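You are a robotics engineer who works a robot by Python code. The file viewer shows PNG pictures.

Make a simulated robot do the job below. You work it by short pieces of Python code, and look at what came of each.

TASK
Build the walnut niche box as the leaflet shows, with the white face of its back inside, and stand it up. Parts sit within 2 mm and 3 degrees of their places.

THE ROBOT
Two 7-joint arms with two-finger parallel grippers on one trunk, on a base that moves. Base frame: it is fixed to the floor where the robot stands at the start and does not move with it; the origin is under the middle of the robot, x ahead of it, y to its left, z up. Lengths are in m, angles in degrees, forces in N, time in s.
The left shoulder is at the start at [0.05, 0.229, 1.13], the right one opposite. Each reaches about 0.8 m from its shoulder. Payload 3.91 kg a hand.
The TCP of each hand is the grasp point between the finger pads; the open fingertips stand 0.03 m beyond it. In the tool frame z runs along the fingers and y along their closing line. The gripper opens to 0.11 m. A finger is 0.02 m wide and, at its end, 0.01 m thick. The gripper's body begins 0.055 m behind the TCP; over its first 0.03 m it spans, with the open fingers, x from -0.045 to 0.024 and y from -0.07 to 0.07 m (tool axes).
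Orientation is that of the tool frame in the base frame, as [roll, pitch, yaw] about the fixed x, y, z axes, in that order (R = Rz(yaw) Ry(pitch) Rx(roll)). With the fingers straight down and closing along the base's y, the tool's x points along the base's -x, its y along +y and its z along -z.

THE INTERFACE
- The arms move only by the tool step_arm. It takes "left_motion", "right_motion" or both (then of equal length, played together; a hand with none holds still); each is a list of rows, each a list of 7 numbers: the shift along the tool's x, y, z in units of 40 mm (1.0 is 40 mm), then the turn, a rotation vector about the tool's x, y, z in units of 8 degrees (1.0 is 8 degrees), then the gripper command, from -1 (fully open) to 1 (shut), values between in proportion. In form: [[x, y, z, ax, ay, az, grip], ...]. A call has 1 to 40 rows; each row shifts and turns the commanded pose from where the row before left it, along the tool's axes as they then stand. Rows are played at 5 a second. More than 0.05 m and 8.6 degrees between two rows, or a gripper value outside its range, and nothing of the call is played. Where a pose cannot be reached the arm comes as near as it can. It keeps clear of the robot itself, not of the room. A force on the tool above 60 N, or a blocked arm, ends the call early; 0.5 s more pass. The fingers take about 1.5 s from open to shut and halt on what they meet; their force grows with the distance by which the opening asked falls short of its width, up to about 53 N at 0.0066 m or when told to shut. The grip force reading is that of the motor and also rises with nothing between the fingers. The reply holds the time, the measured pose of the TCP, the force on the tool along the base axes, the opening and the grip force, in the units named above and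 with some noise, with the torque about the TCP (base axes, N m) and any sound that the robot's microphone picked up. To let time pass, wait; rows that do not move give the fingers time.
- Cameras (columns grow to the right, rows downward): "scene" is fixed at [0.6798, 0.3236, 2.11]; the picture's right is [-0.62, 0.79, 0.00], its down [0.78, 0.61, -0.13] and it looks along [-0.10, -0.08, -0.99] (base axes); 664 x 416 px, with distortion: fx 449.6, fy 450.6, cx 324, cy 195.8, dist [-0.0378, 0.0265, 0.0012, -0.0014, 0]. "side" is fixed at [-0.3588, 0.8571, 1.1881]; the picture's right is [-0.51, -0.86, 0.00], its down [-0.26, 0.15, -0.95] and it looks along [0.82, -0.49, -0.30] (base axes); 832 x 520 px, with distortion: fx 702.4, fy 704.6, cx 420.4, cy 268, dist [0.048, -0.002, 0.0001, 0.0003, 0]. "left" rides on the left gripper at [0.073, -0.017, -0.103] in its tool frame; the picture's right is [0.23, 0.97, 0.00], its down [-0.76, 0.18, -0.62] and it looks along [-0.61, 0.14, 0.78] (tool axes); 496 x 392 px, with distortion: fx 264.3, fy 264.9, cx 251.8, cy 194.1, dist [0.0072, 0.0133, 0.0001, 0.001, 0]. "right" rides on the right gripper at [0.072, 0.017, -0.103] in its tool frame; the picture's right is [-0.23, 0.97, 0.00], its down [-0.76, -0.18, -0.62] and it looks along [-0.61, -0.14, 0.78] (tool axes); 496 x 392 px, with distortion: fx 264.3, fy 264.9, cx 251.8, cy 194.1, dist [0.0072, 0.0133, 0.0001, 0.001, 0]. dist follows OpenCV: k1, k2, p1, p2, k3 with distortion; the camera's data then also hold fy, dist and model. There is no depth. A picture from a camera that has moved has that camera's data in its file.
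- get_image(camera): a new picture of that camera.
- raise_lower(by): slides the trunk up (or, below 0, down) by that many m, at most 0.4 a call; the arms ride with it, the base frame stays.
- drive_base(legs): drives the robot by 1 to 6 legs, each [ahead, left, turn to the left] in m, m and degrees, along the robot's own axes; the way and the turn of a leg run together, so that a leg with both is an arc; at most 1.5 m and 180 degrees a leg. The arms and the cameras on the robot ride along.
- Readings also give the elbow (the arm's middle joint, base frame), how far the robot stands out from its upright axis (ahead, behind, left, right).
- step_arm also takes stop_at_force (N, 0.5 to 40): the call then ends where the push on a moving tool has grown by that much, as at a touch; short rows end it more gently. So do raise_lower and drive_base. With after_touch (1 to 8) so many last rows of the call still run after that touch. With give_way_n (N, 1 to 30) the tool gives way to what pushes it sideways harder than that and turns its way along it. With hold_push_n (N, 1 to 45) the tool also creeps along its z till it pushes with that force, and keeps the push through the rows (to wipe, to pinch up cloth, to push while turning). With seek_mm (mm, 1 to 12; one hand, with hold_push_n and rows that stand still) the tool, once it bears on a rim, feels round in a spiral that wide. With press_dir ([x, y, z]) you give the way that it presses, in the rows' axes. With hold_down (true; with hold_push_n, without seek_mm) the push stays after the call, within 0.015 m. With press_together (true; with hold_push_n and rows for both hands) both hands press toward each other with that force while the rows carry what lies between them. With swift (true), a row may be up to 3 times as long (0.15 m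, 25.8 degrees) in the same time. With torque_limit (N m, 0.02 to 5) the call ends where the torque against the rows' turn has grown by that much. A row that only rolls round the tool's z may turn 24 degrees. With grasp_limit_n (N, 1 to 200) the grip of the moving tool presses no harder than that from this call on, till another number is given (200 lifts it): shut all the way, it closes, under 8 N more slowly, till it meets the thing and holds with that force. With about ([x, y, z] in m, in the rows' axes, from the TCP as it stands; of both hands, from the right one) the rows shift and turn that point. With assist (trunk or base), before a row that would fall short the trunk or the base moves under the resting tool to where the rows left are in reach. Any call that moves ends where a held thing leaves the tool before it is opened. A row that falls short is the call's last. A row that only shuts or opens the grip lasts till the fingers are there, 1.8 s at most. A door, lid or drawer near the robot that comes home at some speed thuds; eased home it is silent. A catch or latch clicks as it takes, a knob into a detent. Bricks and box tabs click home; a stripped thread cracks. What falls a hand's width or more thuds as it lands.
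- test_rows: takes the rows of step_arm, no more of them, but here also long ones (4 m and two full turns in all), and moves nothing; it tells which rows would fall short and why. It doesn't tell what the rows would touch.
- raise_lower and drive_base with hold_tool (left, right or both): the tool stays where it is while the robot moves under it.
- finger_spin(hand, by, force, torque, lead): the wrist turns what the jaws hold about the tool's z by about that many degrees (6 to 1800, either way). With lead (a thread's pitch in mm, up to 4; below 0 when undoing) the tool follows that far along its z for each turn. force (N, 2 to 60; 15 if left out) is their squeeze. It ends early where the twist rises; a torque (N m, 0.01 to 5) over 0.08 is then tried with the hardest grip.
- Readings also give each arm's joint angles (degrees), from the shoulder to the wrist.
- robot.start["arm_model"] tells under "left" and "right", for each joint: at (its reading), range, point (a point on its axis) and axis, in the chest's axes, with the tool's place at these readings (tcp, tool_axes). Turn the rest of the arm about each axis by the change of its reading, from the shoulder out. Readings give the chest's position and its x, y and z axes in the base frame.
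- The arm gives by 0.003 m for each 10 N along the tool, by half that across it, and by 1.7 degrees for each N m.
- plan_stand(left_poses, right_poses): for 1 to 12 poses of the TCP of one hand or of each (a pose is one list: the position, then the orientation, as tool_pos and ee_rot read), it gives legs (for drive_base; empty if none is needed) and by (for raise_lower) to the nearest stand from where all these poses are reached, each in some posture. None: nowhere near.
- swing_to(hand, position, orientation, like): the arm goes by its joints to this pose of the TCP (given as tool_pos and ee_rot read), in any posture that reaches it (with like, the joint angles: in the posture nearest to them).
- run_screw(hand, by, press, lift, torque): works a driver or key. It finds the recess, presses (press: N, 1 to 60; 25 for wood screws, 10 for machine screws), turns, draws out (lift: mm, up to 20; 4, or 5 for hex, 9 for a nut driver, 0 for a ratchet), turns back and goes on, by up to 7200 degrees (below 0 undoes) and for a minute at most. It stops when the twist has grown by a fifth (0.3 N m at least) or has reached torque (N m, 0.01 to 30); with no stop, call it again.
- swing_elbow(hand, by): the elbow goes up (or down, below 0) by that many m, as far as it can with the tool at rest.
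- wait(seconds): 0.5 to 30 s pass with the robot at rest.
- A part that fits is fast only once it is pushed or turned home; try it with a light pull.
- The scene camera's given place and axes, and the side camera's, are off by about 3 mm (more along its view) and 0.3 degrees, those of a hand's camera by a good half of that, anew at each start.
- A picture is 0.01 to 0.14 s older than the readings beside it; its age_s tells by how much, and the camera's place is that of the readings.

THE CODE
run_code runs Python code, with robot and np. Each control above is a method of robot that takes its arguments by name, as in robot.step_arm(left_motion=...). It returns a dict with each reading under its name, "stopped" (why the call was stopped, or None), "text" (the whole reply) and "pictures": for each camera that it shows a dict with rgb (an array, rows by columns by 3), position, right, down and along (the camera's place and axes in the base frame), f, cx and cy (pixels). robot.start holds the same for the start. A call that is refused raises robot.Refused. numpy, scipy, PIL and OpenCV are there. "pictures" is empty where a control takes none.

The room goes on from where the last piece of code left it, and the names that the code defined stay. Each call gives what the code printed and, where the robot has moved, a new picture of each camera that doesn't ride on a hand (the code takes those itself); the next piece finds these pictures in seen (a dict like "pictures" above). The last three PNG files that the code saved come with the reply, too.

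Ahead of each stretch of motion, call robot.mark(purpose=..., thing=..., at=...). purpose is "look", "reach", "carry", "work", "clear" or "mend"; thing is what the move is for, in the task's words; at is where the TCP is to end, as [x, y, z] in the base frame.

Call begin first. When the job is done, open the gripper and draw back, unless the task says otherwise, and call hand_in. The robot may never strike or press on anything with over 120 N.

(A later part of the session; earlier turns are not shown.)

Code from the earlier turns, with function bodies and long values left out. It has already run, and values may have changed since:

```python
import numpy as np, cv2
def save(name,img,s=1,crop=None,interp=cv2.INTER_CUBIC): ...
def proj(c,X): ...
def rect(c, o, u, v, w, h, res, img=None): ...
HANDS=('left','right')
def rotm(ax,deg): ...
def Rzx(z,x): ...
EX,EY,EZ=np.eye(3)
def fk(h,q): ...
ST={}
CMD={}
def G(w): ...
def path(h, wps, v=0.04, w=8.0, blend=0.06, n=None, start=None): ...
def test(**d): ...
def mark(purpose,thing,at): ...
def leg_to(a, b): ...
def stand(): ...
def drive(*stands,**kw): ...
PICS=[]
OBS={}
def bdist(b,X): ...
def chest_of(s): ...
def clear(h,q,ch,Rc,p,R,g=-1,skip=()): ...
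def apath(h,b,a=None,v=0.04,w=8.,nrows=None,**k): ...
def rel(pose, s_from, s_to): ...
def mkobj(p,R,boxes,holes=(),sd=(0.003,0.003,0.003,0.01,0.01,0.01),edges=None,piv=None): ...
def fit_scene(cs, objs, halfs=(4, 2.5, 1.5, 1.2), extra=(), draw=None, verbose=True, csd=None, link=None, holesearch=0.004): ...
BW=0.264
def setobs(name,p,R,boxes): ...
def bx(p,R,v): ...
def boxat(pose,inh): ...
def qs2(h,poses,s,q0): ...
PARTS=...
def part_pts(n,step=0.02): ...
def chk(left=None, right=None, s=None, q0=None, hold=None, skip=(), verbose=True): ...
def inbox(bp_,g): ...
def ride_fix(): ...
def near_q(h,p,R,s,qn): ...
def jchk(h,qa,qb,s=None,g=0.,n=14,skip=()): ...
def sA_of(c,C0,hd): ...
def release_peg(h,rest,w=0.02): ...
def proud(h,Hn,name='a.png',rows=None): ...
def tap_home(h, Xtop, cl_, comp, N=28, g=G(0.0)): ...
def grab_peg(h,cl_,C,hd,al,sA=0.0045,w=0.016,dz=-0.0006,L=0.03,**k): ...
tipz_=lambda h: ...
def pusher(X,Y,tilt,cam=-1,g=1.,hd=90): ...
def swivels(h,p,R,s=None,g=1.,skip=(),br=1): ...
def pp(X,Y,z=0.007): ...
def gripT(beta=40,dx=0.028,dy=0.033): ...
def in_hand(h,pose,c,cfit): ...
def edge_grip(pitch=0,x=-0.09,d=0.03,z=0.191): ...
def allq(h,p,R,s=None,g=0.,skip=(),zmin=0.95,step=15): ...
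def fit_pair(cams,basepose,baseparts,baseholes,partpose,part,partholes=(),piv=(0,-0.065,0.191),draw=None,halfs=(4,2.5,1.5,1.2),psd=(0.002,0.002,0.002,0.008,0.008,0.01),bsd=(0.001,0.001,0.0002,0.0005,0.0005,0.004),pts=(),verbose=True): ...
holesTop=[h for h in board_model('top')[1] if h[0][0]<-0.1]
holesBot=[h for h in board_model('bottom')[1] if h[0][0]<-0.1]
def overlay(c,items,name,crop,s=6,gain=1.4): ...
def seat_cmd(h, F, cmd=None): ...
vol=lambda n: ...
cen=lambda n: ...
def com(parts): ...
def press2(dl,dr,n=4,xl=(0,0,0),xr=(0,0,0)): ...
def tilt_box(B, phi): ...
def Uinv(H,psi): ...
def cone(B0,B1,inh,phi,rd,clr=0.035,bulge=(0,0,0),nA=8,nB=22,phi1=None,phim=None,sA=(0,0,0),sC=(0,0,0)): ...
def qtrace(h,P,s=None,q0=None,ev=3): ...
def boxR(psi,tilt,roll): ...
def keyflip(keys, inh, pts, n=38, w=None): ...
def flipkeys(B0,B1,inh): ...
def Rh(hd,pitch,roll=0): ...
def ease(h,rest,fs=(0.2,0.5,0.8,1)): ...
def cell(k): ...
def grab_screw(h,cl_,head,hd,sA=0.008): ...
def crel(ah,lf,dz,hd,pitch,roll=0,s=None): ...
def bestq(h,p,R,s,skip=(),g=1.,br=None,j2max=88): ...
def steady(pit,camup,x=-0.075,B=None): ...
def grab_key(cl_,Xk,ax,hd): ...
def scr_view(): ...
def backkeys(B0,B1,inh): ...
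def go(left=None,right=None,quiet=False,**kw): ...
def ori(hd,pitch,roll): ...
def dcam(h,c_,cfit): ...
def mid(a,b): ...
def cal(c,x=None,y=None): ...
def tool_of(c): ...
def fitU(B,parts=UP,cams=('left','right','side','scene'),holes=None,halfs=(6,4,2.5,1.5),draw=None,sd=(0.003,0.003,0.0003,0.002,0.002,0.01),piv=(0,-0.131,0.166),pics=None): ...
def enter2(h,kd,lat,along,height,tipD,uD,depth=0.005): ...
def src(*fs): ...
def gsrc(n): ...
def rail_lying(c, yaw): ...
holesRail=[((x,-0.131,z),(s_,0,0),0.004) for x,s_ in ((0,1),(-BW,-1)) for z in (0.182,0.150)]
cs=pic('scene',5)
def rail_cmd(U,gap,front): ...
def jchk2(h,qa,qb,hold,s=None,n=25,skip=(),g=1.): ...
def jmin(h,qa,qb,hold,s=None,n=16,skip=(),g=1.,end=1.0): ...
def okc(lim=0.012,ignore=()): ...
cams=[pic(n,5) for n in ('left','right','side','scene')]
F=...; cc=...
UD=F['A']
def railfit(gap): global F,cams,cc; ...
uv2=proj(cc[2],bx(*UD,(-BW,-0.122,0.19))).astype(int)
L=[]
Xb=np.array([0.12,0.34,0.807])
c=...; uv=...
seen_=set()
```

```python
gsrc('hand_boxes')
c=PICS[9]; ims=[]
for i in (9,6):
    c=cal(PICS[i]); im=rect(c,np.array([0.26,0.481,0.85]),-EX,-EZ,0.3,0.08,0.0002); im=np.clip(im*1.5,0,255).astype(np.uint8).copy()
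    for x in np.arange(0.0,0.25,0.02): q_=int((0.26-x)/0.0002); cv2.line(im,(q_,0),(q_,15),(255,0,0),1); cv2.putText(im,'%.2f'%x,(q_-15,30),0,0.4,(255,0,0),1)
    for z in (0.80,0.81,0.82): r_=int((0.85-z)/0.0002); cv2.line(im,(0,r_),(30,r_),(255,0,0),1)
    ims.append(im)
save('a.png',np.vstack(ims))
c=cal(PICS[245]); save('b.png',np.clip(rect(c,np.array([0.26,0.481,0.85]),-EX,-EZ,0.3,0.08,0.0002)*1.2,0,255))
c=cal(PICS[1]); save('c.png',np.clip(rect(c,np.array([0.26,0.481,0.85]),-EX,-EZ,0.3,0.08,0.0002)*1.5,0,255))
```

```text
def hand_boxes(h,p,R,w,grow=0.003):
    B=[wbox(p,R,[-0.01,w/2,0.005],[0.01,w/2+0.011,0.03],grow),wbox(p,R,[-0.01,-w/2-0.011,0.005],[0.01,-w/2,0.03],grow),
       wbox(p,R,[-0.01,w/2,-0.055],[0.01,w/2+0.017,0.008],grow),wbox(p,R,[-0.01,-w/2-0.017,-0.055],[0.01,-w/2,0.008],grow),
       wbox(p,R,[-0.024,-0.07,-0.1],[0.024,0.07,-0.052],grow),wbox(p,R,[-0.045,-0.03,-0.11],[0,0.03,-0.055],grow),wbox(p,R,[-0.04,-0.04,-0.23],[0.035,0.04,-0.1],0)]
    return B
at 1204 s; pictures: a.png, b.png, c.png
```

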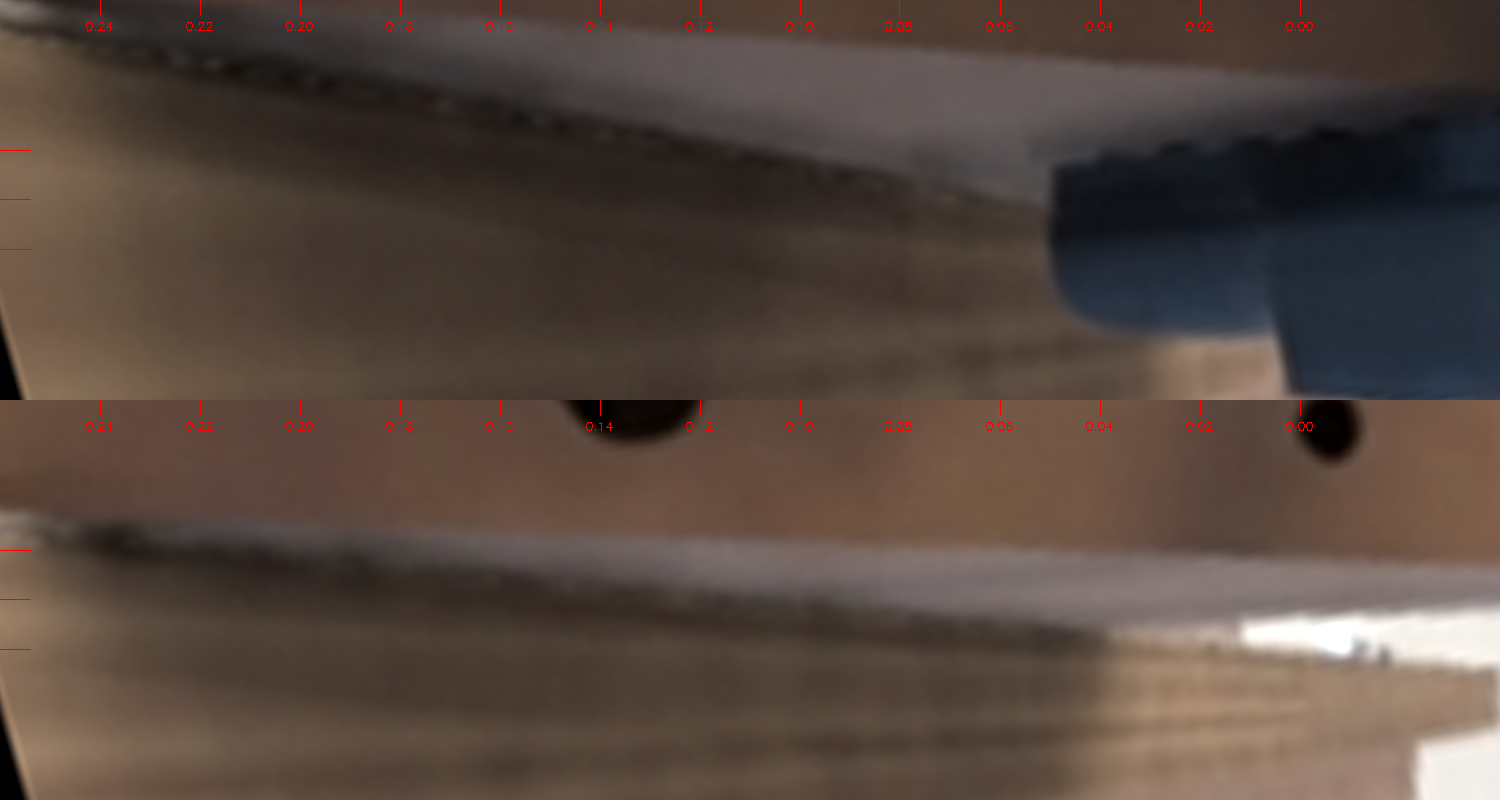

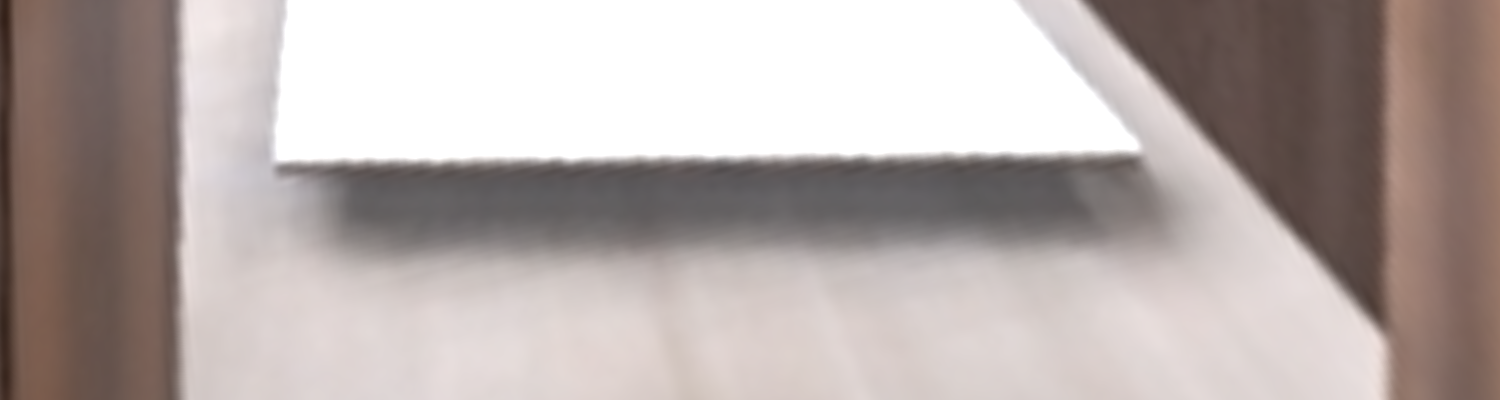

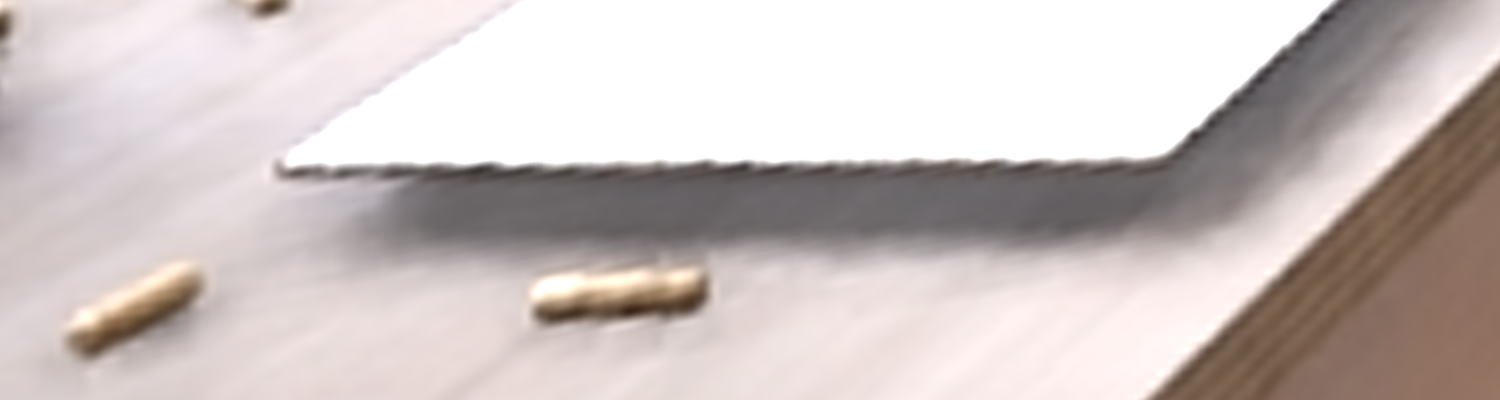

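```python
ims=[]
for c in ([c for c in PICS if c['name']=='right' and abs(c['w']-0.0999)<0.002][-1],PICS[245]):
    cc_=cal(c); tp,tR=tool_of(cc_); w=c['w']; sg=-1 if c['name']=='right' else 1
    for xx in (0.01,0.005):
        o=tp+tR@np.array([xx,sg*(w/2-0.005),0.04]); im=np.clip(rect(cc_,o,tR[:,1]*sg,-tR[:,2],0.035,0.1,0.0001)*1.5,0,255).astype(np.uint8).copy()
        for y in (0,0.01,0.015,0.02): q_=int((y+0.005)/0.0001); cv2.line(im,(q_,0),(q_,999),(255,0,0),1)
        for z in np.arange(-0.05,0.031,0.01): r_=int((0.04-z)/0.0001); cv2.line(im,(0,r_),(20,r_),(255,255,0),1); cv2.putText(im,'%.2f'%z,(0,r_-3),0,0.4,(255,255,0),1)
        ims.append(im)
save('a.png',np.hstack(ims))
c=cal(cams[0]); tp,tR=ST['right']['p'],ST['right']['R']
save('b.png',np.clip(rect(c,tp+tR@np.array([-0.01,-0.07,0.04]),tR[:,1],-tR[:,2],0.14,0.11,0.00015)*1.1,0,255))
```

```text
at 1204 s; pictures: a.png, b.png
```

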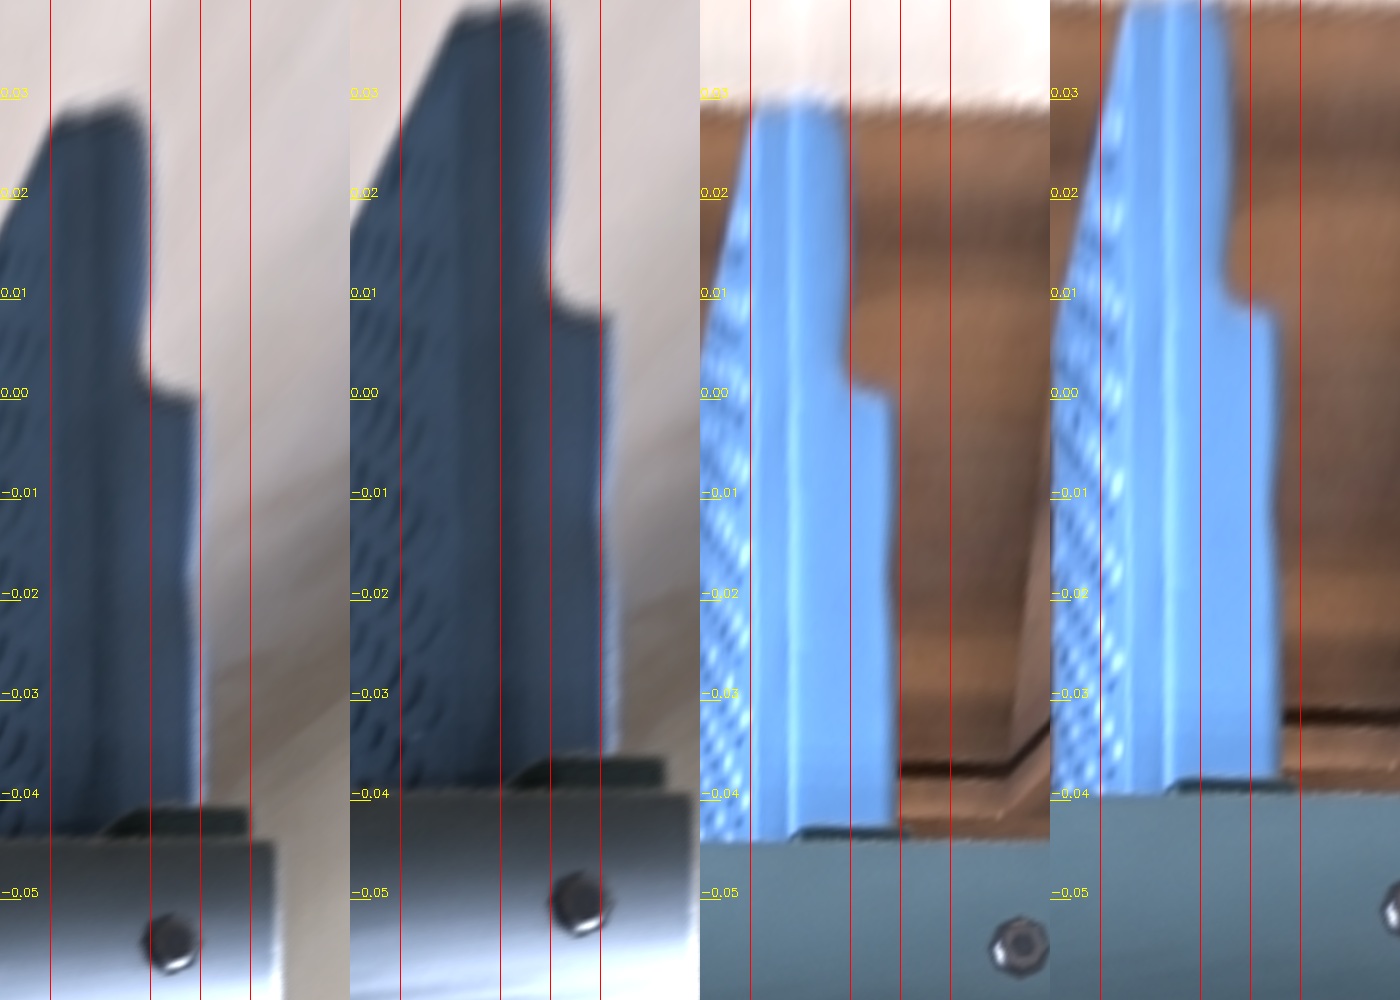

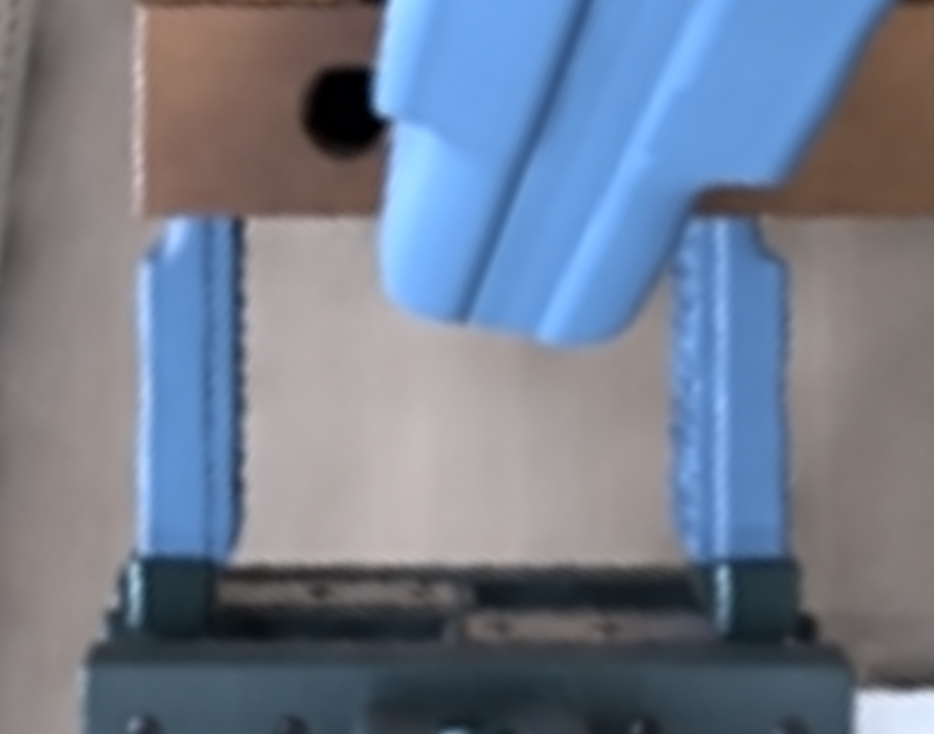

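```python
UD=F['A']; UP4=('side','bottom','top','rail'); OBS.pop('railU'); setobs('U',*UD,[PARTS[n] for n in UP4])
PARTS['back']=((-0.2695,-0.0117,0.0125),(0.0055,-0.0087,0.1875))
# lying: box x -> -Y, box y -> -Z (white front face up), box z -> +X
def back_lying(c,yaw,zt=0.818):
    Rr=rotm(EZ,yaw)@np.array([-EY,-EZ,EX]).T; return np.array([c[0],c[1],zt])-Rr@np.array([-0.132,-0.0117,0.1]),Rr
BK=back_lying((0.119,0.342),1.2)
mb=mkobj(*BK,[PARTS['back']],piv=(-0.132,-0.0117,0.1),sd=(0.003,0.003,0.003,0.002,0.002,0.02))
Fb,ccb=fit_scene([PICS[245],PICS[1],PICS[0] if PICS[0]['name']=='scene' else cs,PICS[218]],{'b':mb},halfs=(4,2.5,1.5),draw=['a.png','b.png','c.png'])
BK=Fb['b']; print(BK,[bx(*BK,(x,-0.0117,z)) for x in (-0.2695,0.0055) for z in (0.0125,0.1875)])
```

```text
b moved [0.9 1.2 0.3] [-0.09  0.02 -0.05] sd [0.6 0.8 0.6] [0.05 0.07 0.11]
 cams [('left', [-0.5, -0.4, -0.1]), ('side', [0.1, -0.1, 0.4]), ('scene', [0.6, 0.5, -0.0]), ('left', [-0.1, 0.1, -0.1])]
 fits [('left', 'b', 22, 0.2), ('side', 'b', 33, 0.5), ('scene', 'b', 10, 0.2), ('left', 'b', 9, 0.3)]
(array([0.0225, 0.2092, 0.8069]), array([[ 0.0201, -0.0004,  0.9998],
       [-0.9998, -0.0016,  0.0201],
       [ 0.0016, -1.    , -0.0004]])) [array([0.0296, 0.4789, 0.8181]), array([0.2046, 0.4824, 0.8181]), array([0.0351, 0.204 , 0.8186]), array([0.2101, 0.2075, 0.8185])]
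at 1204 s; pictures: a.png, b.png, c.png
```

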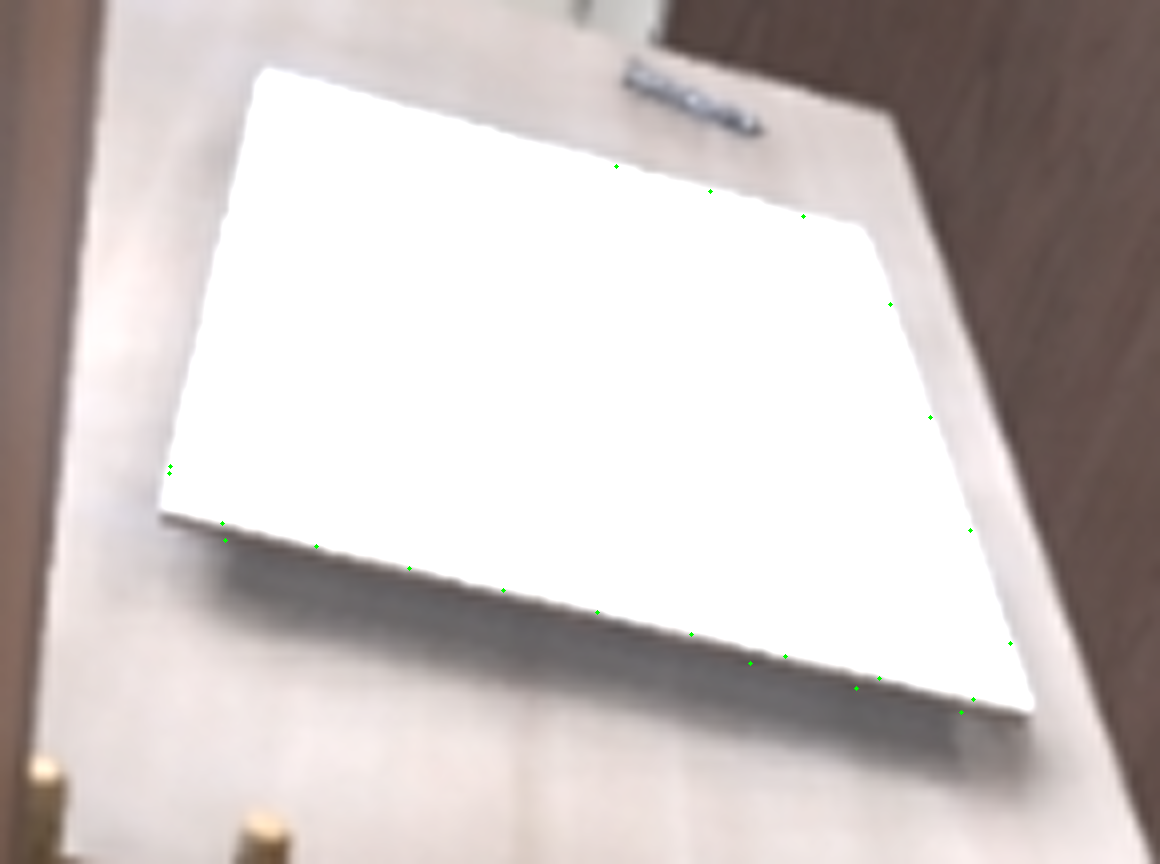

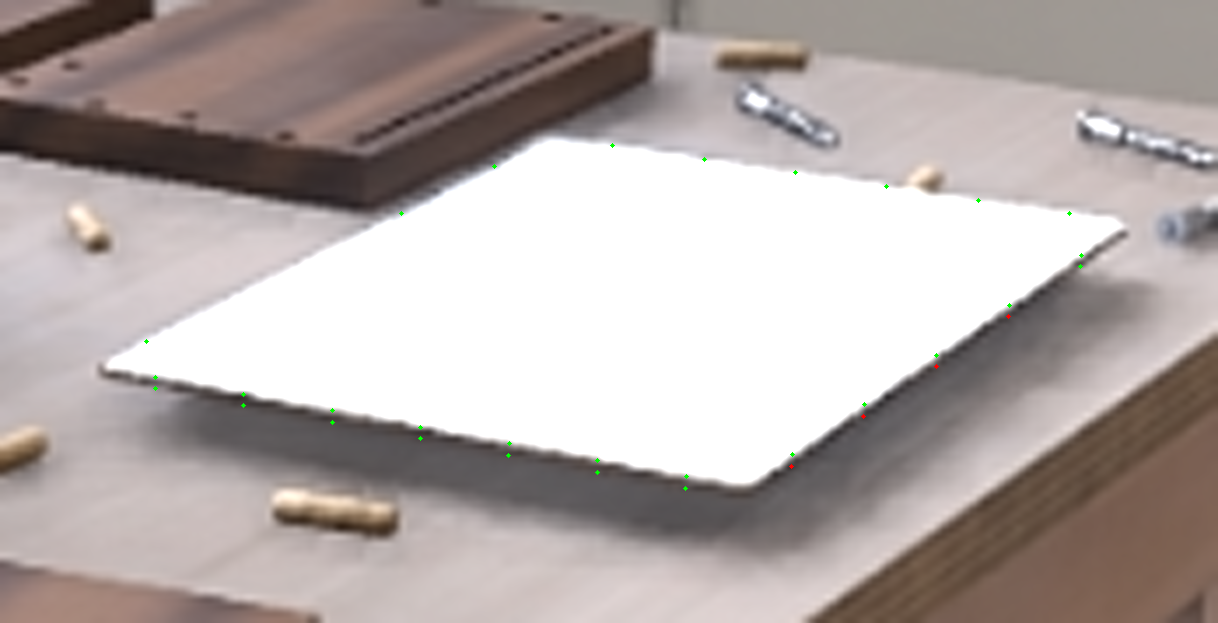

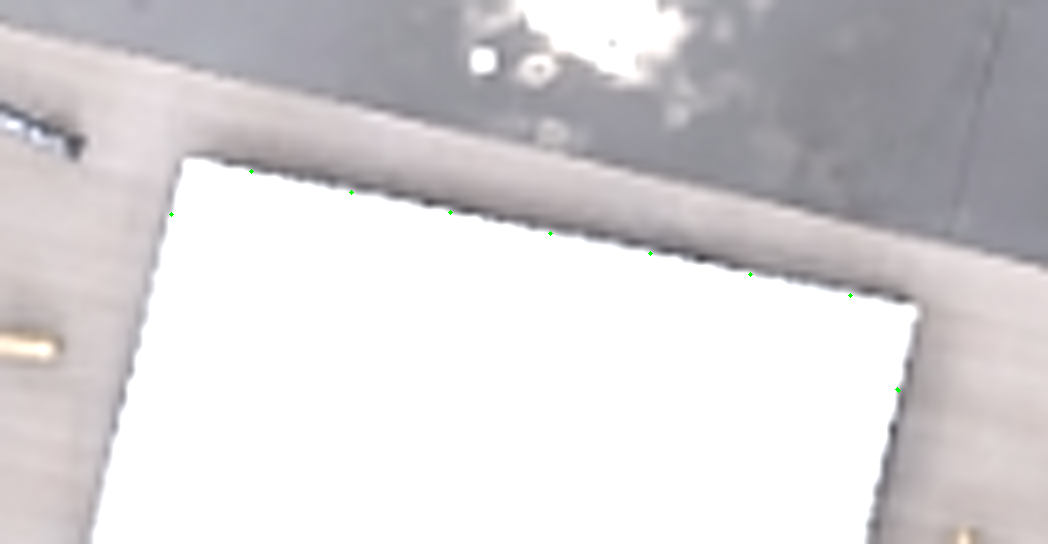

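```python
def gripB(sx,ov=0.022): return np.array([-0.2565,-0.0102,0.0125+ov-0.03]),Rzx(EZ,EX*sx)
def inh_of(g): return -g[1].T@g[0],g[1].T
upv=-UD[1][:,0]
def back_path(sx,n=16):
    g=gripB(sx); a=inbox(BK,g); e=inbox(UD,g); b=(e[0]+upv*0.285,e[1])
    P=apath('right',b+(1.,),a=a+(1.,),outa=(0,0,0.3),inb=(0,-0.14,0.05),f0=0.06,f1=0.9,nrows=n)
    return [a+(1.,)]+P+path('right',[(e[0]+upv*0.02,e[1],1.)],start=b+(1.,),n=6)
out=[]
for h in HANDS:
  for sx in (1,-1):
    P=back_path(sx)
    for X in (-0.42,-0.5,-0.58):
      for Y in ((0.1,0.25,0.4,0.55) if h=='left' else (0.55,0.7,0.85,1.0)):
        for hd in (-30,0,30):
            s=(X,Y,hd,1.125)
            for br in (1,-1):
                b=bestq(h,*P[0][:2],s,br=br,skip=('back','table'))
                if not b: continue
                r=qs2(h,P,s,np.array(b[1],float))
                if r and r['m']>8: out.append((h,sx,s[:3],br,r['m'],r['m6'],r['j2'],r['jump'],r['tr'],b[3],r['Q'][0].round(0).tolist(),r['q'].round(0).tolist()))
out.sort(key=lambda o:-(min(o[4],25)+min(o[5],30)-o[7]*0.3))
for o in out[:40]: print(o)
```

```text
('right', -1, (-0.58, 0.7, 0), -1, 27, 60, 52, 8, 137, 0.4, [58.0, 42.0, -103.0, 85.0, -48.0, -60.0, -139.0], [91.0, 9.0, -97.0, 92.0, 0.0, -82.0, -83.0])
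('left', -1, (-0.42, 0.4, 30), -1, 25, 42, 44, 12, 197, 0.25, [37.0, 2.0, -95.0, 86.0, -57.0, -61.0, 10.0], [72.0, 44.0, -74.0, 118.0, -1.0, -42.0, -102.0])
('right', -1, (-0.42, 0.85, -30), -1, 25, 31, 49, 12, 182, 0.39, [50.0, 40.0, -90.0, 85.0, -79.0, -35.0, -127.0], [96.0, 9.0, -101.0, 118.0, -1.0, -79.0, -78.0])
('right', -1, (-0.58, 0.85, 0), -1, 26, 35, 72, 12, 170, 0.42, [51.0, 56.0, -93.0, 77.0, -68.0, -45.0, -119.0], [89.0, 36.0, -95.0, 109.0, -4.0, -72.0, -85.0])
('right', 1, (-0.58, 0.85, 0), -1, 33, 33, 71, 13, 170, 0.42, [41.0, 56.0, -76.0, 77.0, -73.0, -39.0, 58.0], [67.0, 33.0, -67.0, 109.0, -10.0, -70.0, 74.0])
('left', -1, (-0.58, 0.4, 0), -1, 34, 40, 69, 14, 208, 0.34, [48.0, 18.0, -87.0, 77.0, -46.0, -66.0, 20.0], [77.0, 69.0, -80.0, 109.0, -6.0, -40.0, -89.0])
('right', -1, (-0.5, 0.85, -30), -1, 25, 26, 36, 15, 181, 0.37, [55.0, 26.0, -91.0, 66.0, -83.0, -31.0, -117.0], [93.0, 4.0, -98.0, 99.0, -2.0, -65.0, -81.0])
('right', 1, (-0.58, 0.7, 0), -1, 17, 49, 50, 9, 140, 0.39, [40.0, 42.0, -75.0, 85.0, -57.0, -49.0, 30.0], [65.0, 6.0, -67.0, 92.0, -21.0, -77.0, 70.0])
('right', 1, (-0.42, 0.85, -30), -1, 25, 24, 49, 16, 188, 0.39, [42.0, 39.0, -78.0, 85.0, -85.0, -28.0, 51.0], [78.0, 10.0, -86.0, 118.0, -8.0, -77.0, 83.0])
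('left', -1, (-0.5, 0.4, 0), -1, 17, 45, 80, 14, 205, 0.32, [29.0, 22.0, -72.0, 93.0, -59.0, -67.0, 8.0], [59.0, 80.0, -63.0, 127.0, -6.0, -45.0, -90.0])
('left', -1, (-0.5, 0.4, 30), -1, 16, 35, 33, 12, 200, 0.27, [42.0, -7.0, -91.0, 66.0, -57.0, -52.0, 16.0], [78.0, 33.0, -80.0, 99.0, -2.0, -35.0, -98.0])
('right', 1, (-0.5, 0.85, 0), -1, 16, 40, 84, 14, 182, 0.43, [38.0, 67.0, -84.0, 94.0, -70.0, -51.0, 55.0], [68.0, 39.0, -73.0, 126.0, -11.0, -84.0, 78.0])
('right', -1, (-0.5, 0.85, 0), -1, 16, 40, 85, 14, 187, 0.43, [38.0, 67.0, -85.0, 94.0, -70.0, -51.0, -125.0], [89.0, 40.0, -96.0, 126.0, -4.0, -86.0, -86.0])
('left', -1, (-0.5, 0.55, 0), -1, 14, 75, 53, 12, 189, 0.28, [41.0, -3.0, -88.0, 69.0, -50.0, -79.0, 12.0], [68.0, 53.0, -72.0, 130.0, -8.0, -75.0, -99.0])
('right', 1, (-0.5, 0.85, -30), -1, 21, 24, 36, 16, 180, 0.37, [55.0, 26.0, -91.0, 66.0, -83.0, -31.0, 63.0], [79.0, 4.0, -85.0, 99.0, -7.0, -64.0, 83.0])
('left', -1, (-0.58, 0.55, 0), -1, 13, 64, 48, 11, 186, 0.27, [50.0, -10.0, -92.0, 49.0, -43.0, -68.0, 22.0], [80.0, 47.0, -84.0, 112.0, -6.0, -64.0, -92.0])
('right', -1, (-0.58, 0.55, 30), -1, 12, 90, 70, 8, 147, 0.42, [49.0, 58.0, -101.0, 104.0, -38.0, -90.0, -144.0], [104.0, 19.0, -113.0, 95.0, 16.0, -100.0, -71.0])
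('right', 1, (-0.5, 0.7, 0), -1, 12, 65, 60, 9, 146, 0.41, [51.0, 50.0, -102.0, 101.0, -52.0, -68.0, 35.0], [76.0, 10.0, -83.0, 108.0, -12.0, -95.0, 81.0])
('right', -1, (-0.5, 0.7, 0), -1, 12, 72, 59, 9, 146, 0.41, [62.0, 48.0, -116.0, 101.0, -48.0, -74.0, -139.0], [99.0, 9.0, -104.0, 108.0, 7.0, -97.0, -75.0])
('right', 1, (-0.58, 0.55, 30), -1, 12, 78, 64, 10, 156, 0.4, [19.0, 55.0, -62.0, 104.0, -50.0, -78.0, 24.0], [47.0, 3.0, -38.0, 95.0, -47.0, -82.0, 52.0])
('right', -1, (-0.58, 0.55, 30), 1, 11, 71, 60, 18, 222, 0.4, [18.0, 55.0, -61.0, 104.0, 130.0, 78.0, 23.0], [42.0, -4.0, -29.0, 95.0, 126.0, 75.0, 46.0])
('right', -1, (-0.58, 0.85, -30), -1, 14, 18, 22, 20, 210, 0.33, [62.0, 6.0, -101.0, 33.0, -95.0, -31.0, -89.0], [91.0, -5.0, -97.0, 77.0, -2.0, -51.0, -81.0])
('right', 1, (-0.58, 1.0, 0), -1, 31, 10, 81, 33, 251, 0.42, [47.0, 58.0, -85.0, 51.0, -103.0, -40.0, 102.0], [79.0, 61.0, -82.0, 112.0, -5.0, -51.0, 89.0])
('right', -1, (-0.42, 1.0, -30), -1, 23, 9, 58, 23, 240, 0.4, [59.0, 41.0, -98.0, 61.0, -111.0, -37.0, -80.0], [93.0, 36.0, -99.0, 121.0, -7.0, -55.0, -81.0])
('right', 1, (-0.42, 1.0, -30), -1, 23, 9, 58, 24, 242, 0.4, [59.0, 41.0, -98.0, 61.0, -111.0, -37.0, 100.0], [88.0, 37.0, -94.0, 121.0, -6.0, -54.0, 94.0])
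('right', 1, (-0.5, 1.0, -30), -1, 22, 9, 43, 26, 249, 0.37, [64.0, 22.0, -109.0, 32.0, -111.0, -41.0, 116.0], [89.0, 26.0, -95.0, 102.0, -6.0, -46.0, 96.0])
('right', 1, (-0.42, 1.0, -30), 1, 23, 6, 53, 21, 200, 0.4, [52.0, 42.0, -84.0, 61.0, 57.0, 32.0, -76.0], [42.0, 20.0, -43.0, 121.0, 3.0, -53.0, 38.0])
('right', 1, (-0.58, 0.85, -30), -1, 12, 17, 23, 21, 206, 0.33, [62.0, 6.0, -101.0, 33.0, -95.0, -31.0, 91.0], [83.0, -5.0, -87.0, 77.0, -6.0, -51.0, 88.0])
('right', 1, (-0.5, 1.0, 0), -1, 14, 15, 132, 22, 232, 0.43, [26.0, 70.0, -67.0, 71.0, -100.0, -42.0, 92.0], [-46.0, 122.0, 32.0, 130.0, -10.0, -63.0, 121.0])
('right', -1, (-0.5, 1.0, -30), -1, 21, 9, 43, 27, 248, 0.37, [64.0, 22.0, -109.0, 32.0, -111.0, -40.0, -64.0], [93.0, 26.0, -99.0, 102.0, -7.0, -47.0, -79.0])
('right', -1, (-0.5, 1.0, 0), -1, 13, 15, 134, 21, 230, 0.43, [26.0, 70.0, -67.0, 71.0, -100.0, -42.0, -88.0], [-45.0, 123.0, 30.0, 130.0, -10.0, -63.0, -57.0])
('left', -1, (-0.42, 0.25, 30), -1, 13, 13, 57, 21, 269, 0.33, [43.0, 23.0, -92.0, 94.0, -59.0, -51.0, 21.0], [73.0, 56.0, -74.0, 100.0, 9.0, -13.0, -108.0])
('right', -1, (-0.58, 1.0, 0), -1, 19, 10, 81, 32, 255, 0.42, [47.0, 58.0, -84.0, 51.0, -103.0, -40.0, -78.0], [90.0, 61.0, -96.0, 112.0, -6.0, -52.0, -83.0])
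('left', -1, (-0.5, 0.25, 0), -1, 12, 15, 95, 33, 288, 0.39, [43.0, 47.0, -91.0, 101.0, -53.0, -68.0, 28.0], [107.0, 95.0, -112.0, 109.0, -17.0, -15.0, -75.0])
('left', -1, (-0.58, 0.25, 0), -1, 10, 13, 80, 28, 301, 0.39, [41.0, 39.0, -78.0, 85.0, -54.0, -54.0, 27.0], [77.0, 80.0, -80.0, 93.0, -15.0, -13.0, -77.0])
('right', 1, (-0.58, 0.85, 0), 1, 15, 2, 34, 14, 198, 0.35, [11.0, 34.0, -14.0, 77.0, 57.0, 8.0, -111.0], [37.0, 7.0, -27.0, 109.0, -20.0, -59.0, 33.0])
('right', 1, (-0.42, 0.85, -30), 1, 14, 1, 29, 16, 227, 0.35, [21.0, 29.0, -44.0, 85.0, 59.0, 8.0, -114.0], [63.0, 7.0, -75.0, 118.0, -13.0, -74.0, 67.0])
('left', -1, (-0.42, 0.1, 30), -1, 11, 2, 55, 26, 244, 0.38, [41.0, 37.0, -80.0, 88.0, -75.0, -32.0, 42.0], [80.0, 54.0, -78.0, 68.0, -9.0, 16.0, -87.0])
('left', -1, (-0.58, 0.25, 30), -1, 9, 0, 26, 48, 273, 0.3, [53.0, -2.0, -88.0, 48.0, -67.0, -34.0, 41.0], [84.0, 25.0, -85.0, 56.0, -29.0, -1.0, -67.0])
at 1204 s; pictures: none, as the robot has not moved
```

```python
P=back_path(1); viewL=(np.array([0.125,0.785,1.105]),ori(-80,48,0),1.)
out=[]
for X in (-0.42,-0.46,-0.5):
  for Y in (0.7,0.75,0.8,0.85):
    for hd in (-25,-15,-5):
        s=(X,Y,hd,1.125); b=bestq('right',*P[0][:2],s,br=-1,skip=('back','table')); bl=bestq('left',*viewL[:2],s,br=1)
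        if not b or not bl: continue
        r=qs2('right',P,s,np.array(b[1],float))
        if r and r['m']>10: out.append((s[:3],r['m'],r['m6'],r['j2'],r['jump'],r['tr'],r['Q'][0].round(0).tolist(),r['q'].round(0).tolist(),bl[0],bl[1]))
out.sort(key=lambda o:-(min(o[1],25)+min(o[2],35)-o[4]*0.3))
for o in out[:14]: print(o)
```

```text
((-0.5, 0.8, -15), 26, 40, 53, 11, 158, [48.0, 44.0, -88.0, 86.0, -66.0, -43.0, 44.0], [74.0, 12.0, -80.0, 108.0, -11.0, -79.0, 79.0], 50, [105, 39, -93, 71, -58, 65, -35])
((-0.5, 0.85, -15), 29, 33, 59, 13, 173, [47.0, 47.0, -85.0, 82.0, -74.0, -38.0, 53.0], [74.0, 21.0, -79.0, 113.0, -9.0, -74.0, 79.0], 50, [103, 31, -89, 67, -62, 64, -31])
((-0.46, 0.85, -15), 20, 35, 65, 13, 180, [42.0, 53.0, -82.0, 90.0, -75.0, -40.0, 51.0], [75.0, 23.0, -81.0, 121.0, -9.0, -81.0, 80.0], 52, [103, 36, -88, 80, -66, 62, -23])
((-0.5, 0.85, -5), 20, 39, 76, 13, 176, [47.0, 61.0, -92.0, 90.0, -69.0, -49.0, 55.0], [74.0, 33.0, -79.0, 122.0, -9.0, -81.0, 81.0], 35, [104, 13, -93, 50, -53, 66, -42])
((-0.42, 0.8, -25), 18, 40, 50, 11, 168, [47.0, 42.0, -92.0, 94.0, -69.0, -42.0, 41.0], [81.0, 5.0, -89.0, 117.0, -8.0, -87.0, 86.0], 39, [106, 64, -87, 104, -69, 64, -14])
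((-0.46, 0.8, -15), 18, 43, 59, 11, 165, [44.0, 49.0, -87.0, 94.0, -67.0, -45.0, 41.0], [76.0, 14.0, -83.0, 117.0, -11.0, -86.0, 81.0], 53, [106, 44, -92, 84, -61, 62, -27])
((-0.42, 0.85, -25), 21, 32, 57, 13, 184, [46.0, 46.0, -88.0, 90.0, -77.0, -37.0, 51.0], [80.0, 15.0, -88.0, 122.0, -8.0, -81.0, 85.0], 43, [113, 56, -97, 101, -68, 57, -11])
((-0.5, 0.85, -25), 26, 28, 44, 14, 175, [53.0, 33.0, -90.0, 72.0, -79.0, -33.0, 59.0], [77.0, 10.0, -83.0, 104.0, -8.0, -68.0, 82.0], 48, [110, 48, -98, 80, -60, 60, -27])
((-0.5, 0.8, -5), 17, 45, 68, 11, 163, [37.0, 56.0, -79.0, 94.0, -66.0, -47.0, 43.0], [69.0, 22.0, -75.0, 117.0, -13.0, -85.0, 76.0], 43, [106, 20, -97, 56, -49, 66, -44])
((-0.5, 0.8, -25), 17, 35, 39, 12, 159, [53.0, 30.0, -92.0, 76.0, -69.0, -37.0, 47.0], [77.0, 1.0, -84.0, 100.0, -9.0, -72.0, 82.0], 48, [104, 56, -89, 83, -64, 66, -29])
((-0.5, 0.7, -5), 16, 59, 52, 9, 142, [45.0, 45.0, -91.0, 98.0, -55.0, -60.0, 30.0], [71.0, 4.0, -78.0, 103.0, -17.0, -90.0, 75.0], 43, [104, 33, -92, 61, -51, 72, -49])
((-0.46, 0.75, -15), 16, 50, 51, 10, 153, [46.0, 44.0, -92.0, 97.0, -61.0, -52.0, 34.0], [76.0, 4.0, -85.0, 111.0, -11.0, -90.0, 81.0], 48, [111, 51, -98, 86, -56, 62, -33])
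((-0.5, 0.75, -5), 16, 52, 61, 10, 151, [42.0, 51.0, -86.0, 97.0, -60.0, -54.0, 36.0], [70.0, 13.0, -77.0, 111.0, -15.0, -89.0, 76.0], 46, [108, 27, -100, 59, -45, 66, -48])
((-0.5, 0.75, -15), 15, 42, 45, 10, 151, [41.0, 38.0, -79.0, 89.0, -63.0, -42.0, 32.0], [72.0, 2.0, -79.0, 102.0, -14.0, -81.0, 77.0], 49, [108, 45, -98, 74, -53, 65, -40])
at 1204 s; pictures: none, as the robot has not moved
```

```python
sB=(-0.49,0.79,-15,1.125)
def arc_stands(a,b,n=12):
    t=(b[2]-a[2]+180)%360-180; L=leg_to(a,b); out=[]; p=np.array([a[0],a[1],0.]); N=n*10
    for i in range(N):
        p=p+rotm(EZ,a[2]+t*(i+0.5)/N)@np.array([L[0],L[1],0])/N
        if i%10==9: out.append((p[0],p[1],a[2]+t*(i+1)/N))
    return out
def ridechk(poses,qs,stands,a=None,z=None,hold=None,skip=()):
    a=a or stand(); z=z or ST['chest'][2]; s0=tuple(a)+(z,); best={}
    for b in stands:
        for s in arc_stands(a,b):
            s=s+(z,); ch,Rc=chest_of(s)
            for h in poses:
                p=rel(poses[h],s0,s)
                for k,v in clear(h,qs[h],ch,Rc,p[0],p[1],p[2],skip).items():
                    if v[0]<best.get(h[0]+k,(9,))[0]: best[h[0]+k]=v
                if hold and hold[0]==h:
                    bb=boxat(p,hold[1]); X=np.vstack([part_pts(nm)@bb[1].T+bb[0] for nm in hold[2]])
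                    for o,b_ in OBS.items():
                        d=round(float(bdist(b_,X).min()),3)
                        if o not in skip and d<best.get('load',(9,))[0]: best['load']=(d,o)
        a=b
    print(' ride',best); return min(v[0] for v in best.values())
restR=np.array([0.1912,0.5878,0.9503]); c1=CMD['right']; c0=CMD['left']
PR=[(c1[0]+f_*(restR-c1[0]),c1[1],1.) for f_ in (0.35,0.75,1)]+[(restR,c1[1],G(0.08)),(restR,c1[1],G(0.09)),(restR+[0,-0.003,0],c1[1],G(0.09))]
PR+=path('right',[(np.array([0.19,0.53,0.955]),c1[1],G(0.09)),(np.array([0.19,0.45,0.97]),ori(85,3,180),G(0.05))],start=PR[-1],v=0.035)
vL=rel((viewL[0]+EZ*0.04,viewL[1],1.),sB,None); print(vL[0])
restL=np.array([0.1897,0.6197,1.114])
PL=[(c0[0]+f_*(restL-c0[0]),c0[1],1.) for f_ in (0.3,0.7,1)]+[(restL+EZ*0.01,c0[1],1.)]
PL+=apath('left',vL,a=PL[-1],outa=(0,0.01,0.04),inb=(0,-0.04,0.0))
q_=chk(left=PL[3:],right=PR[5:]); test(left=PL,right=PR)
ridechk({'left':PL[-1],'right':PR[-1]},q_,[sB[:3]]); print(rel(PR[-1],None,sB)[0], leg_to(stand(),sB))
```

```text
[0.2809 0.7582 1.1481]
  left n 7 err 0.0000 margin 35 jump 5 j2max 39 q [107.  39. -87.  71. -60.  70. -32.] el [-0.08  0.91  1.2 ]
  right n 7 err 0.0000 margin 23 jump 7 j2max 68 q [  80.   68. -108.  121.   38.   22.   31.] el [0.08 0.   1.1 ]
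   {'l-arm': (0.112, ('wrist', 'U2', 0)), 'l-hand': (0.067, ('hand', 'U2', 0)), 'l-finger': (0.011, ('finger', 'U3', 0)), 'r-arm': (0.08, ('fore', 'back', 0)), 'r-hand': (0.036, ('hand', 'back', 0)), 'r-finger': (0.01, ('finger', 'U3', 0)), 'l-r': (0.126, ('finger', 'hand', 0))}
test(11 rows): every row is in reach
 ride {'larm': (0.133, 'w:U2'), 'lhand': (0.093, 'h:U2'), 'lfinger': (0.037, 'f:U2'), 'rarm': (0.106, 'w:back'), 'rhand': (0.061, 'h:back'), 'rfinger': (0.073, 'f:U1')}
[-0.116   0.5715  0.968 ] [-0.24351015259199402, 0.36117111742590163, -31.901579617618665]
at 1204 s; pictures: scene, side
```

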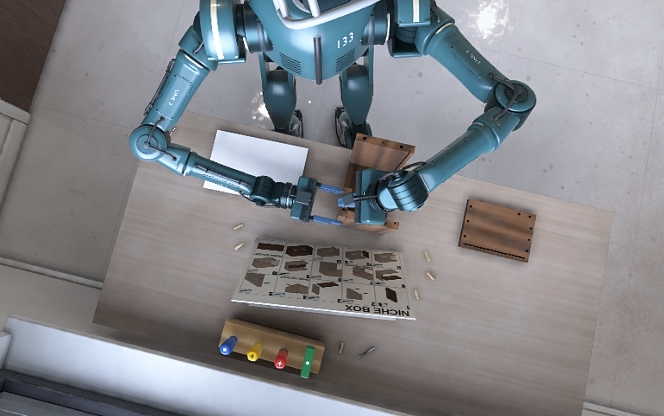

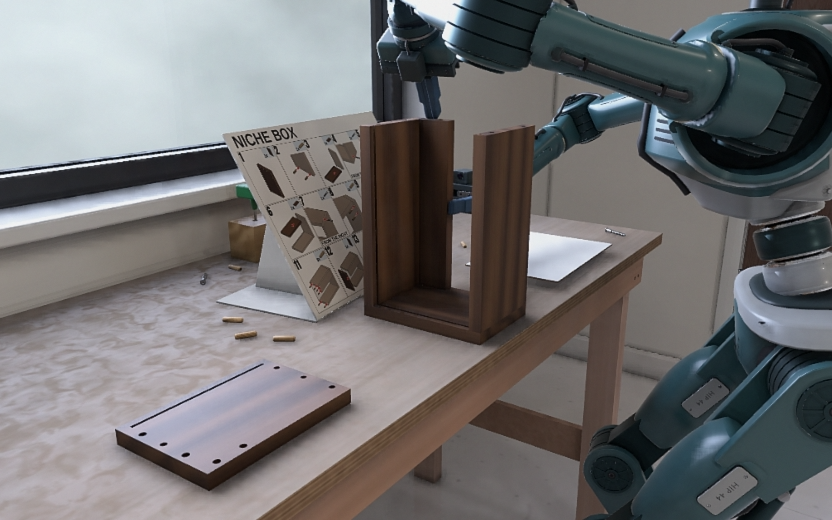

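```python
mark('clear','front rail',PR[-1][0]); go(left=PL,right=PR)
if not ST['raw']['stopped']:
    mark('reach','back',inbox(BK,gripB(1))[0]); drive(sB[:3]); ride_fix()
    UD2,cams,cc=fitU(UD,parts=UP4,cams=('left','side','scene'),holes=holesTop+holesBot+holesRail[2:],halfs=(4,2.5,1.5),draw=['a.png'])
```

```text
t 1206.8 stopped None chest [-0.2402  0.4392  1.1245] head 16.9 {"left joints allow a turn about the tool's z of": [140.0, -230.0], "right joints allow a turn about the tool's z of": [160.0, -300.0], 'stops so far': 2}
  left p [0.2824 0.7593 1.147 ] z [ 0.454 -0.495 -0.741] x [ 0.494 -0.552  0.672] err mm [ 1.5  1.1 -1.1] deg [-0.  -0.1  0.3]
     F [1.9 0.  0.1] M [ 0.02 -0.01  0.03] w 0.0001 gf 40.9 q [108.  40. -90.  72. -59.  69. -32.] el [-0.083  0.919  1.204]
  right p [0.1916 0.4498 0.9703] z [ 0.088  0.995 -0.047] x [-0.002 -0.047 -0.999] err mm [ 1.6 -0.2  0.3] deg [ 0.3 -0.2 -0.1]
     F [-0.1  0.4 -0.4] M [-0.    0.02  0.02] w 0.0506 gf 0.0 q [  86.   68. -115.  121.   44.   24.   25.] el [0.08  0.004 1.107]
t 1210.4 stopped None chest [-0.4835  0.799   1.1249] head -16.1 {'stops so far': 2}
  left p [0.1276 0.7793 1.1468] z [ 0.111 -0.66  -0.743] x [ 0.114 -0.734  0.669] err mm [ 0.3 -3.  -2. ] deg [ 0.1 -0.   0.3]
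     F [-0.5  0.1 -0.9] M [ 0.   -0.02 -0.03] w 0.0001 gf 41.0 q [108.  40. -90.  72. -59.  69. -32.] el [-0.089  1.114  1.202]
  right p [-0.1152  0.5729  0.9692] z [ 0.616  0.786 -0.049] x [-0.027 -0.041 -0.999] err mm [ 1.8 -0.5 -1.5] deg [ 0.1 -0.3 -0. ]
     F [0.5 0.3 0.8] M [ 0.   -0.01  0.04] w 0.0506 gf 0.1 q [  86.   68. -115.  121.   45.   24.   25.] el [-0.45   0.258  1.105]
U moved [-0.2 -0.3 -0. ] [ 0.04  0.04 -0.06] sd [0.6 0.6 0.3] [0.04 0.04 0.04]
 cams [('left', [-0.1, 0.4, 0.2]), ('side', [0.2, 0.1, 0.0]), ('scene', [-0.0, -0.7, -0.1])]
 fits [('left', 'U', 127, 0.6), ('side', 'U', 103, 0.3), ('scene', 'U', 68, 0.5)]
at 1210 s; pictures: scene, side, a.png
```

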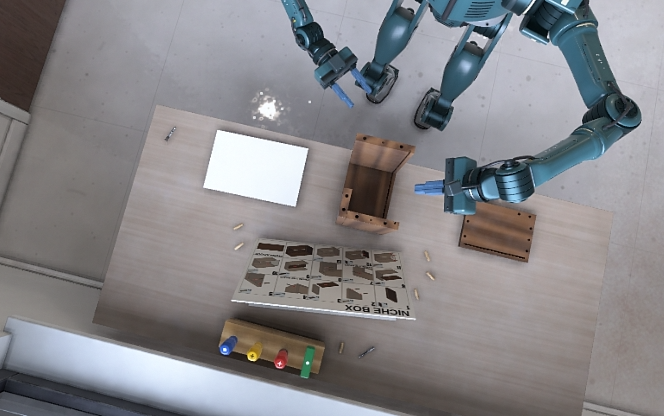

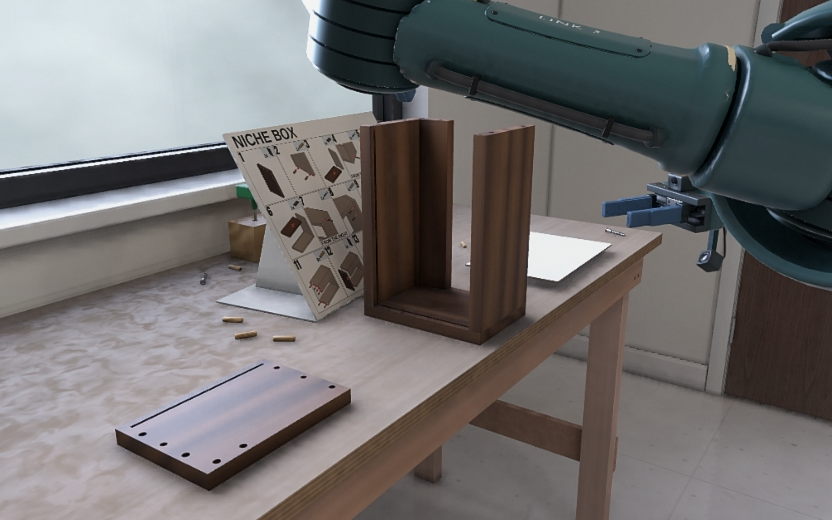

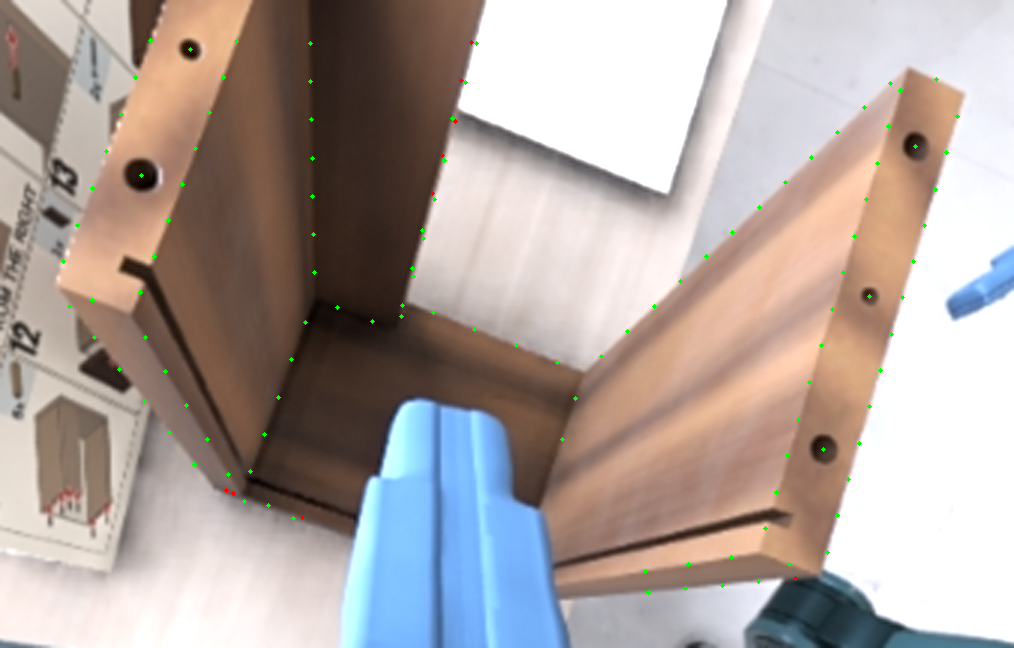

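```python
UD=UD2; setobs('U',*UD,[PARTS[n] for n in UP4]); upv=-UD[1][:,0]
def mouth(c,U,zc,dx=0.0,gain=1.2,half=0.015):
    im=np.clip(rect(c,bx(*U,(-BW-dx,-0.0102-half,zc+half)),-U[1][:,2],U[1][:,1],2*half,2*half,0.00005)*gain,0,255).astype(np.uint8).copy()
    zs=(0.182,0.188) if zc>0.1 else (0.012,0.018); P_=[(int((zc+half-z)/0.00005),int((y+0.0102+half)/0.00005)) for y,z in ((-0.0124,zs[0]),(-0.008,zs[1]))]
    cv2.rectangle(im,P_[0],P_[1],(255,0,0),1); return im
save('a.png',np.hstack([mouth(cc[0],UD,0.185),mouth(cc[0],UD,0.015)]))
g=gripB(1); a=inbox(BK,g); print(a)
Rin=rotm(EY,7)@a[1]
preB=(a[0]+[-0.045,0,0.012],Rin,G(0.02))
qb=near_q('right',preB[0],preB[1],None,np.array([50,44,-90,90,-66,-45,44])); print(qb.round(0),(ST['Rc']@fk('right',qb)[2][3]+ST['chest']).round(2))
print(jmin('right',ST['right']['q'],qb,None,g=G(0.05))); Pj=jchk('right',ST['right']['q'],qb,g=G(0.05)); print(Pj.round(3))
```

```text
(array([0.0219, 0.4657, 0.8167]), array([[ 0.0201, -0.0004,  0.9998],
       [-0.9998, -0.0016,  0.0201],
       [ 0.0016, -1.    , -0.0004]]))
[ 50.  53. -93. 103. -52. -44.  31.] [-0.42  0.3   1.  ]
((-0.003, 'f:table', np.float64(1.0)), 0.056, 0.249)
 jchk {'arm': (0.113, 'w:table', np.float64(1.0)), 'hand': (0.081, 'h:table', np.float64(1.0)), 'finger': (-0.003, 'f:table', np.float64(1.0))} off line 0.056 zmin 0.812
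[[-0.116  0.573  0.971]
 [-0.113  0.573  0.942]
 [-0.108  0.569  0.915]
 [-0.102  0.563  0.89 ]
 [-0.095  0.554  0.868]
 [-0.086  0.544  0.85 ]
 [-0.077  0.532  0.835]
 [-0.067  0.52   0.823]
 [-0.057  0.508  0.816]
 [-0.047  0.497  0.812]
 [-0.038  0.487  0.812]
 [-0.031  0.478  0.815]
 [-0.026  0.471  0.82 ]
 [-0.023  0.466  0.829]]
at 1210 s; pictures: a.png
```

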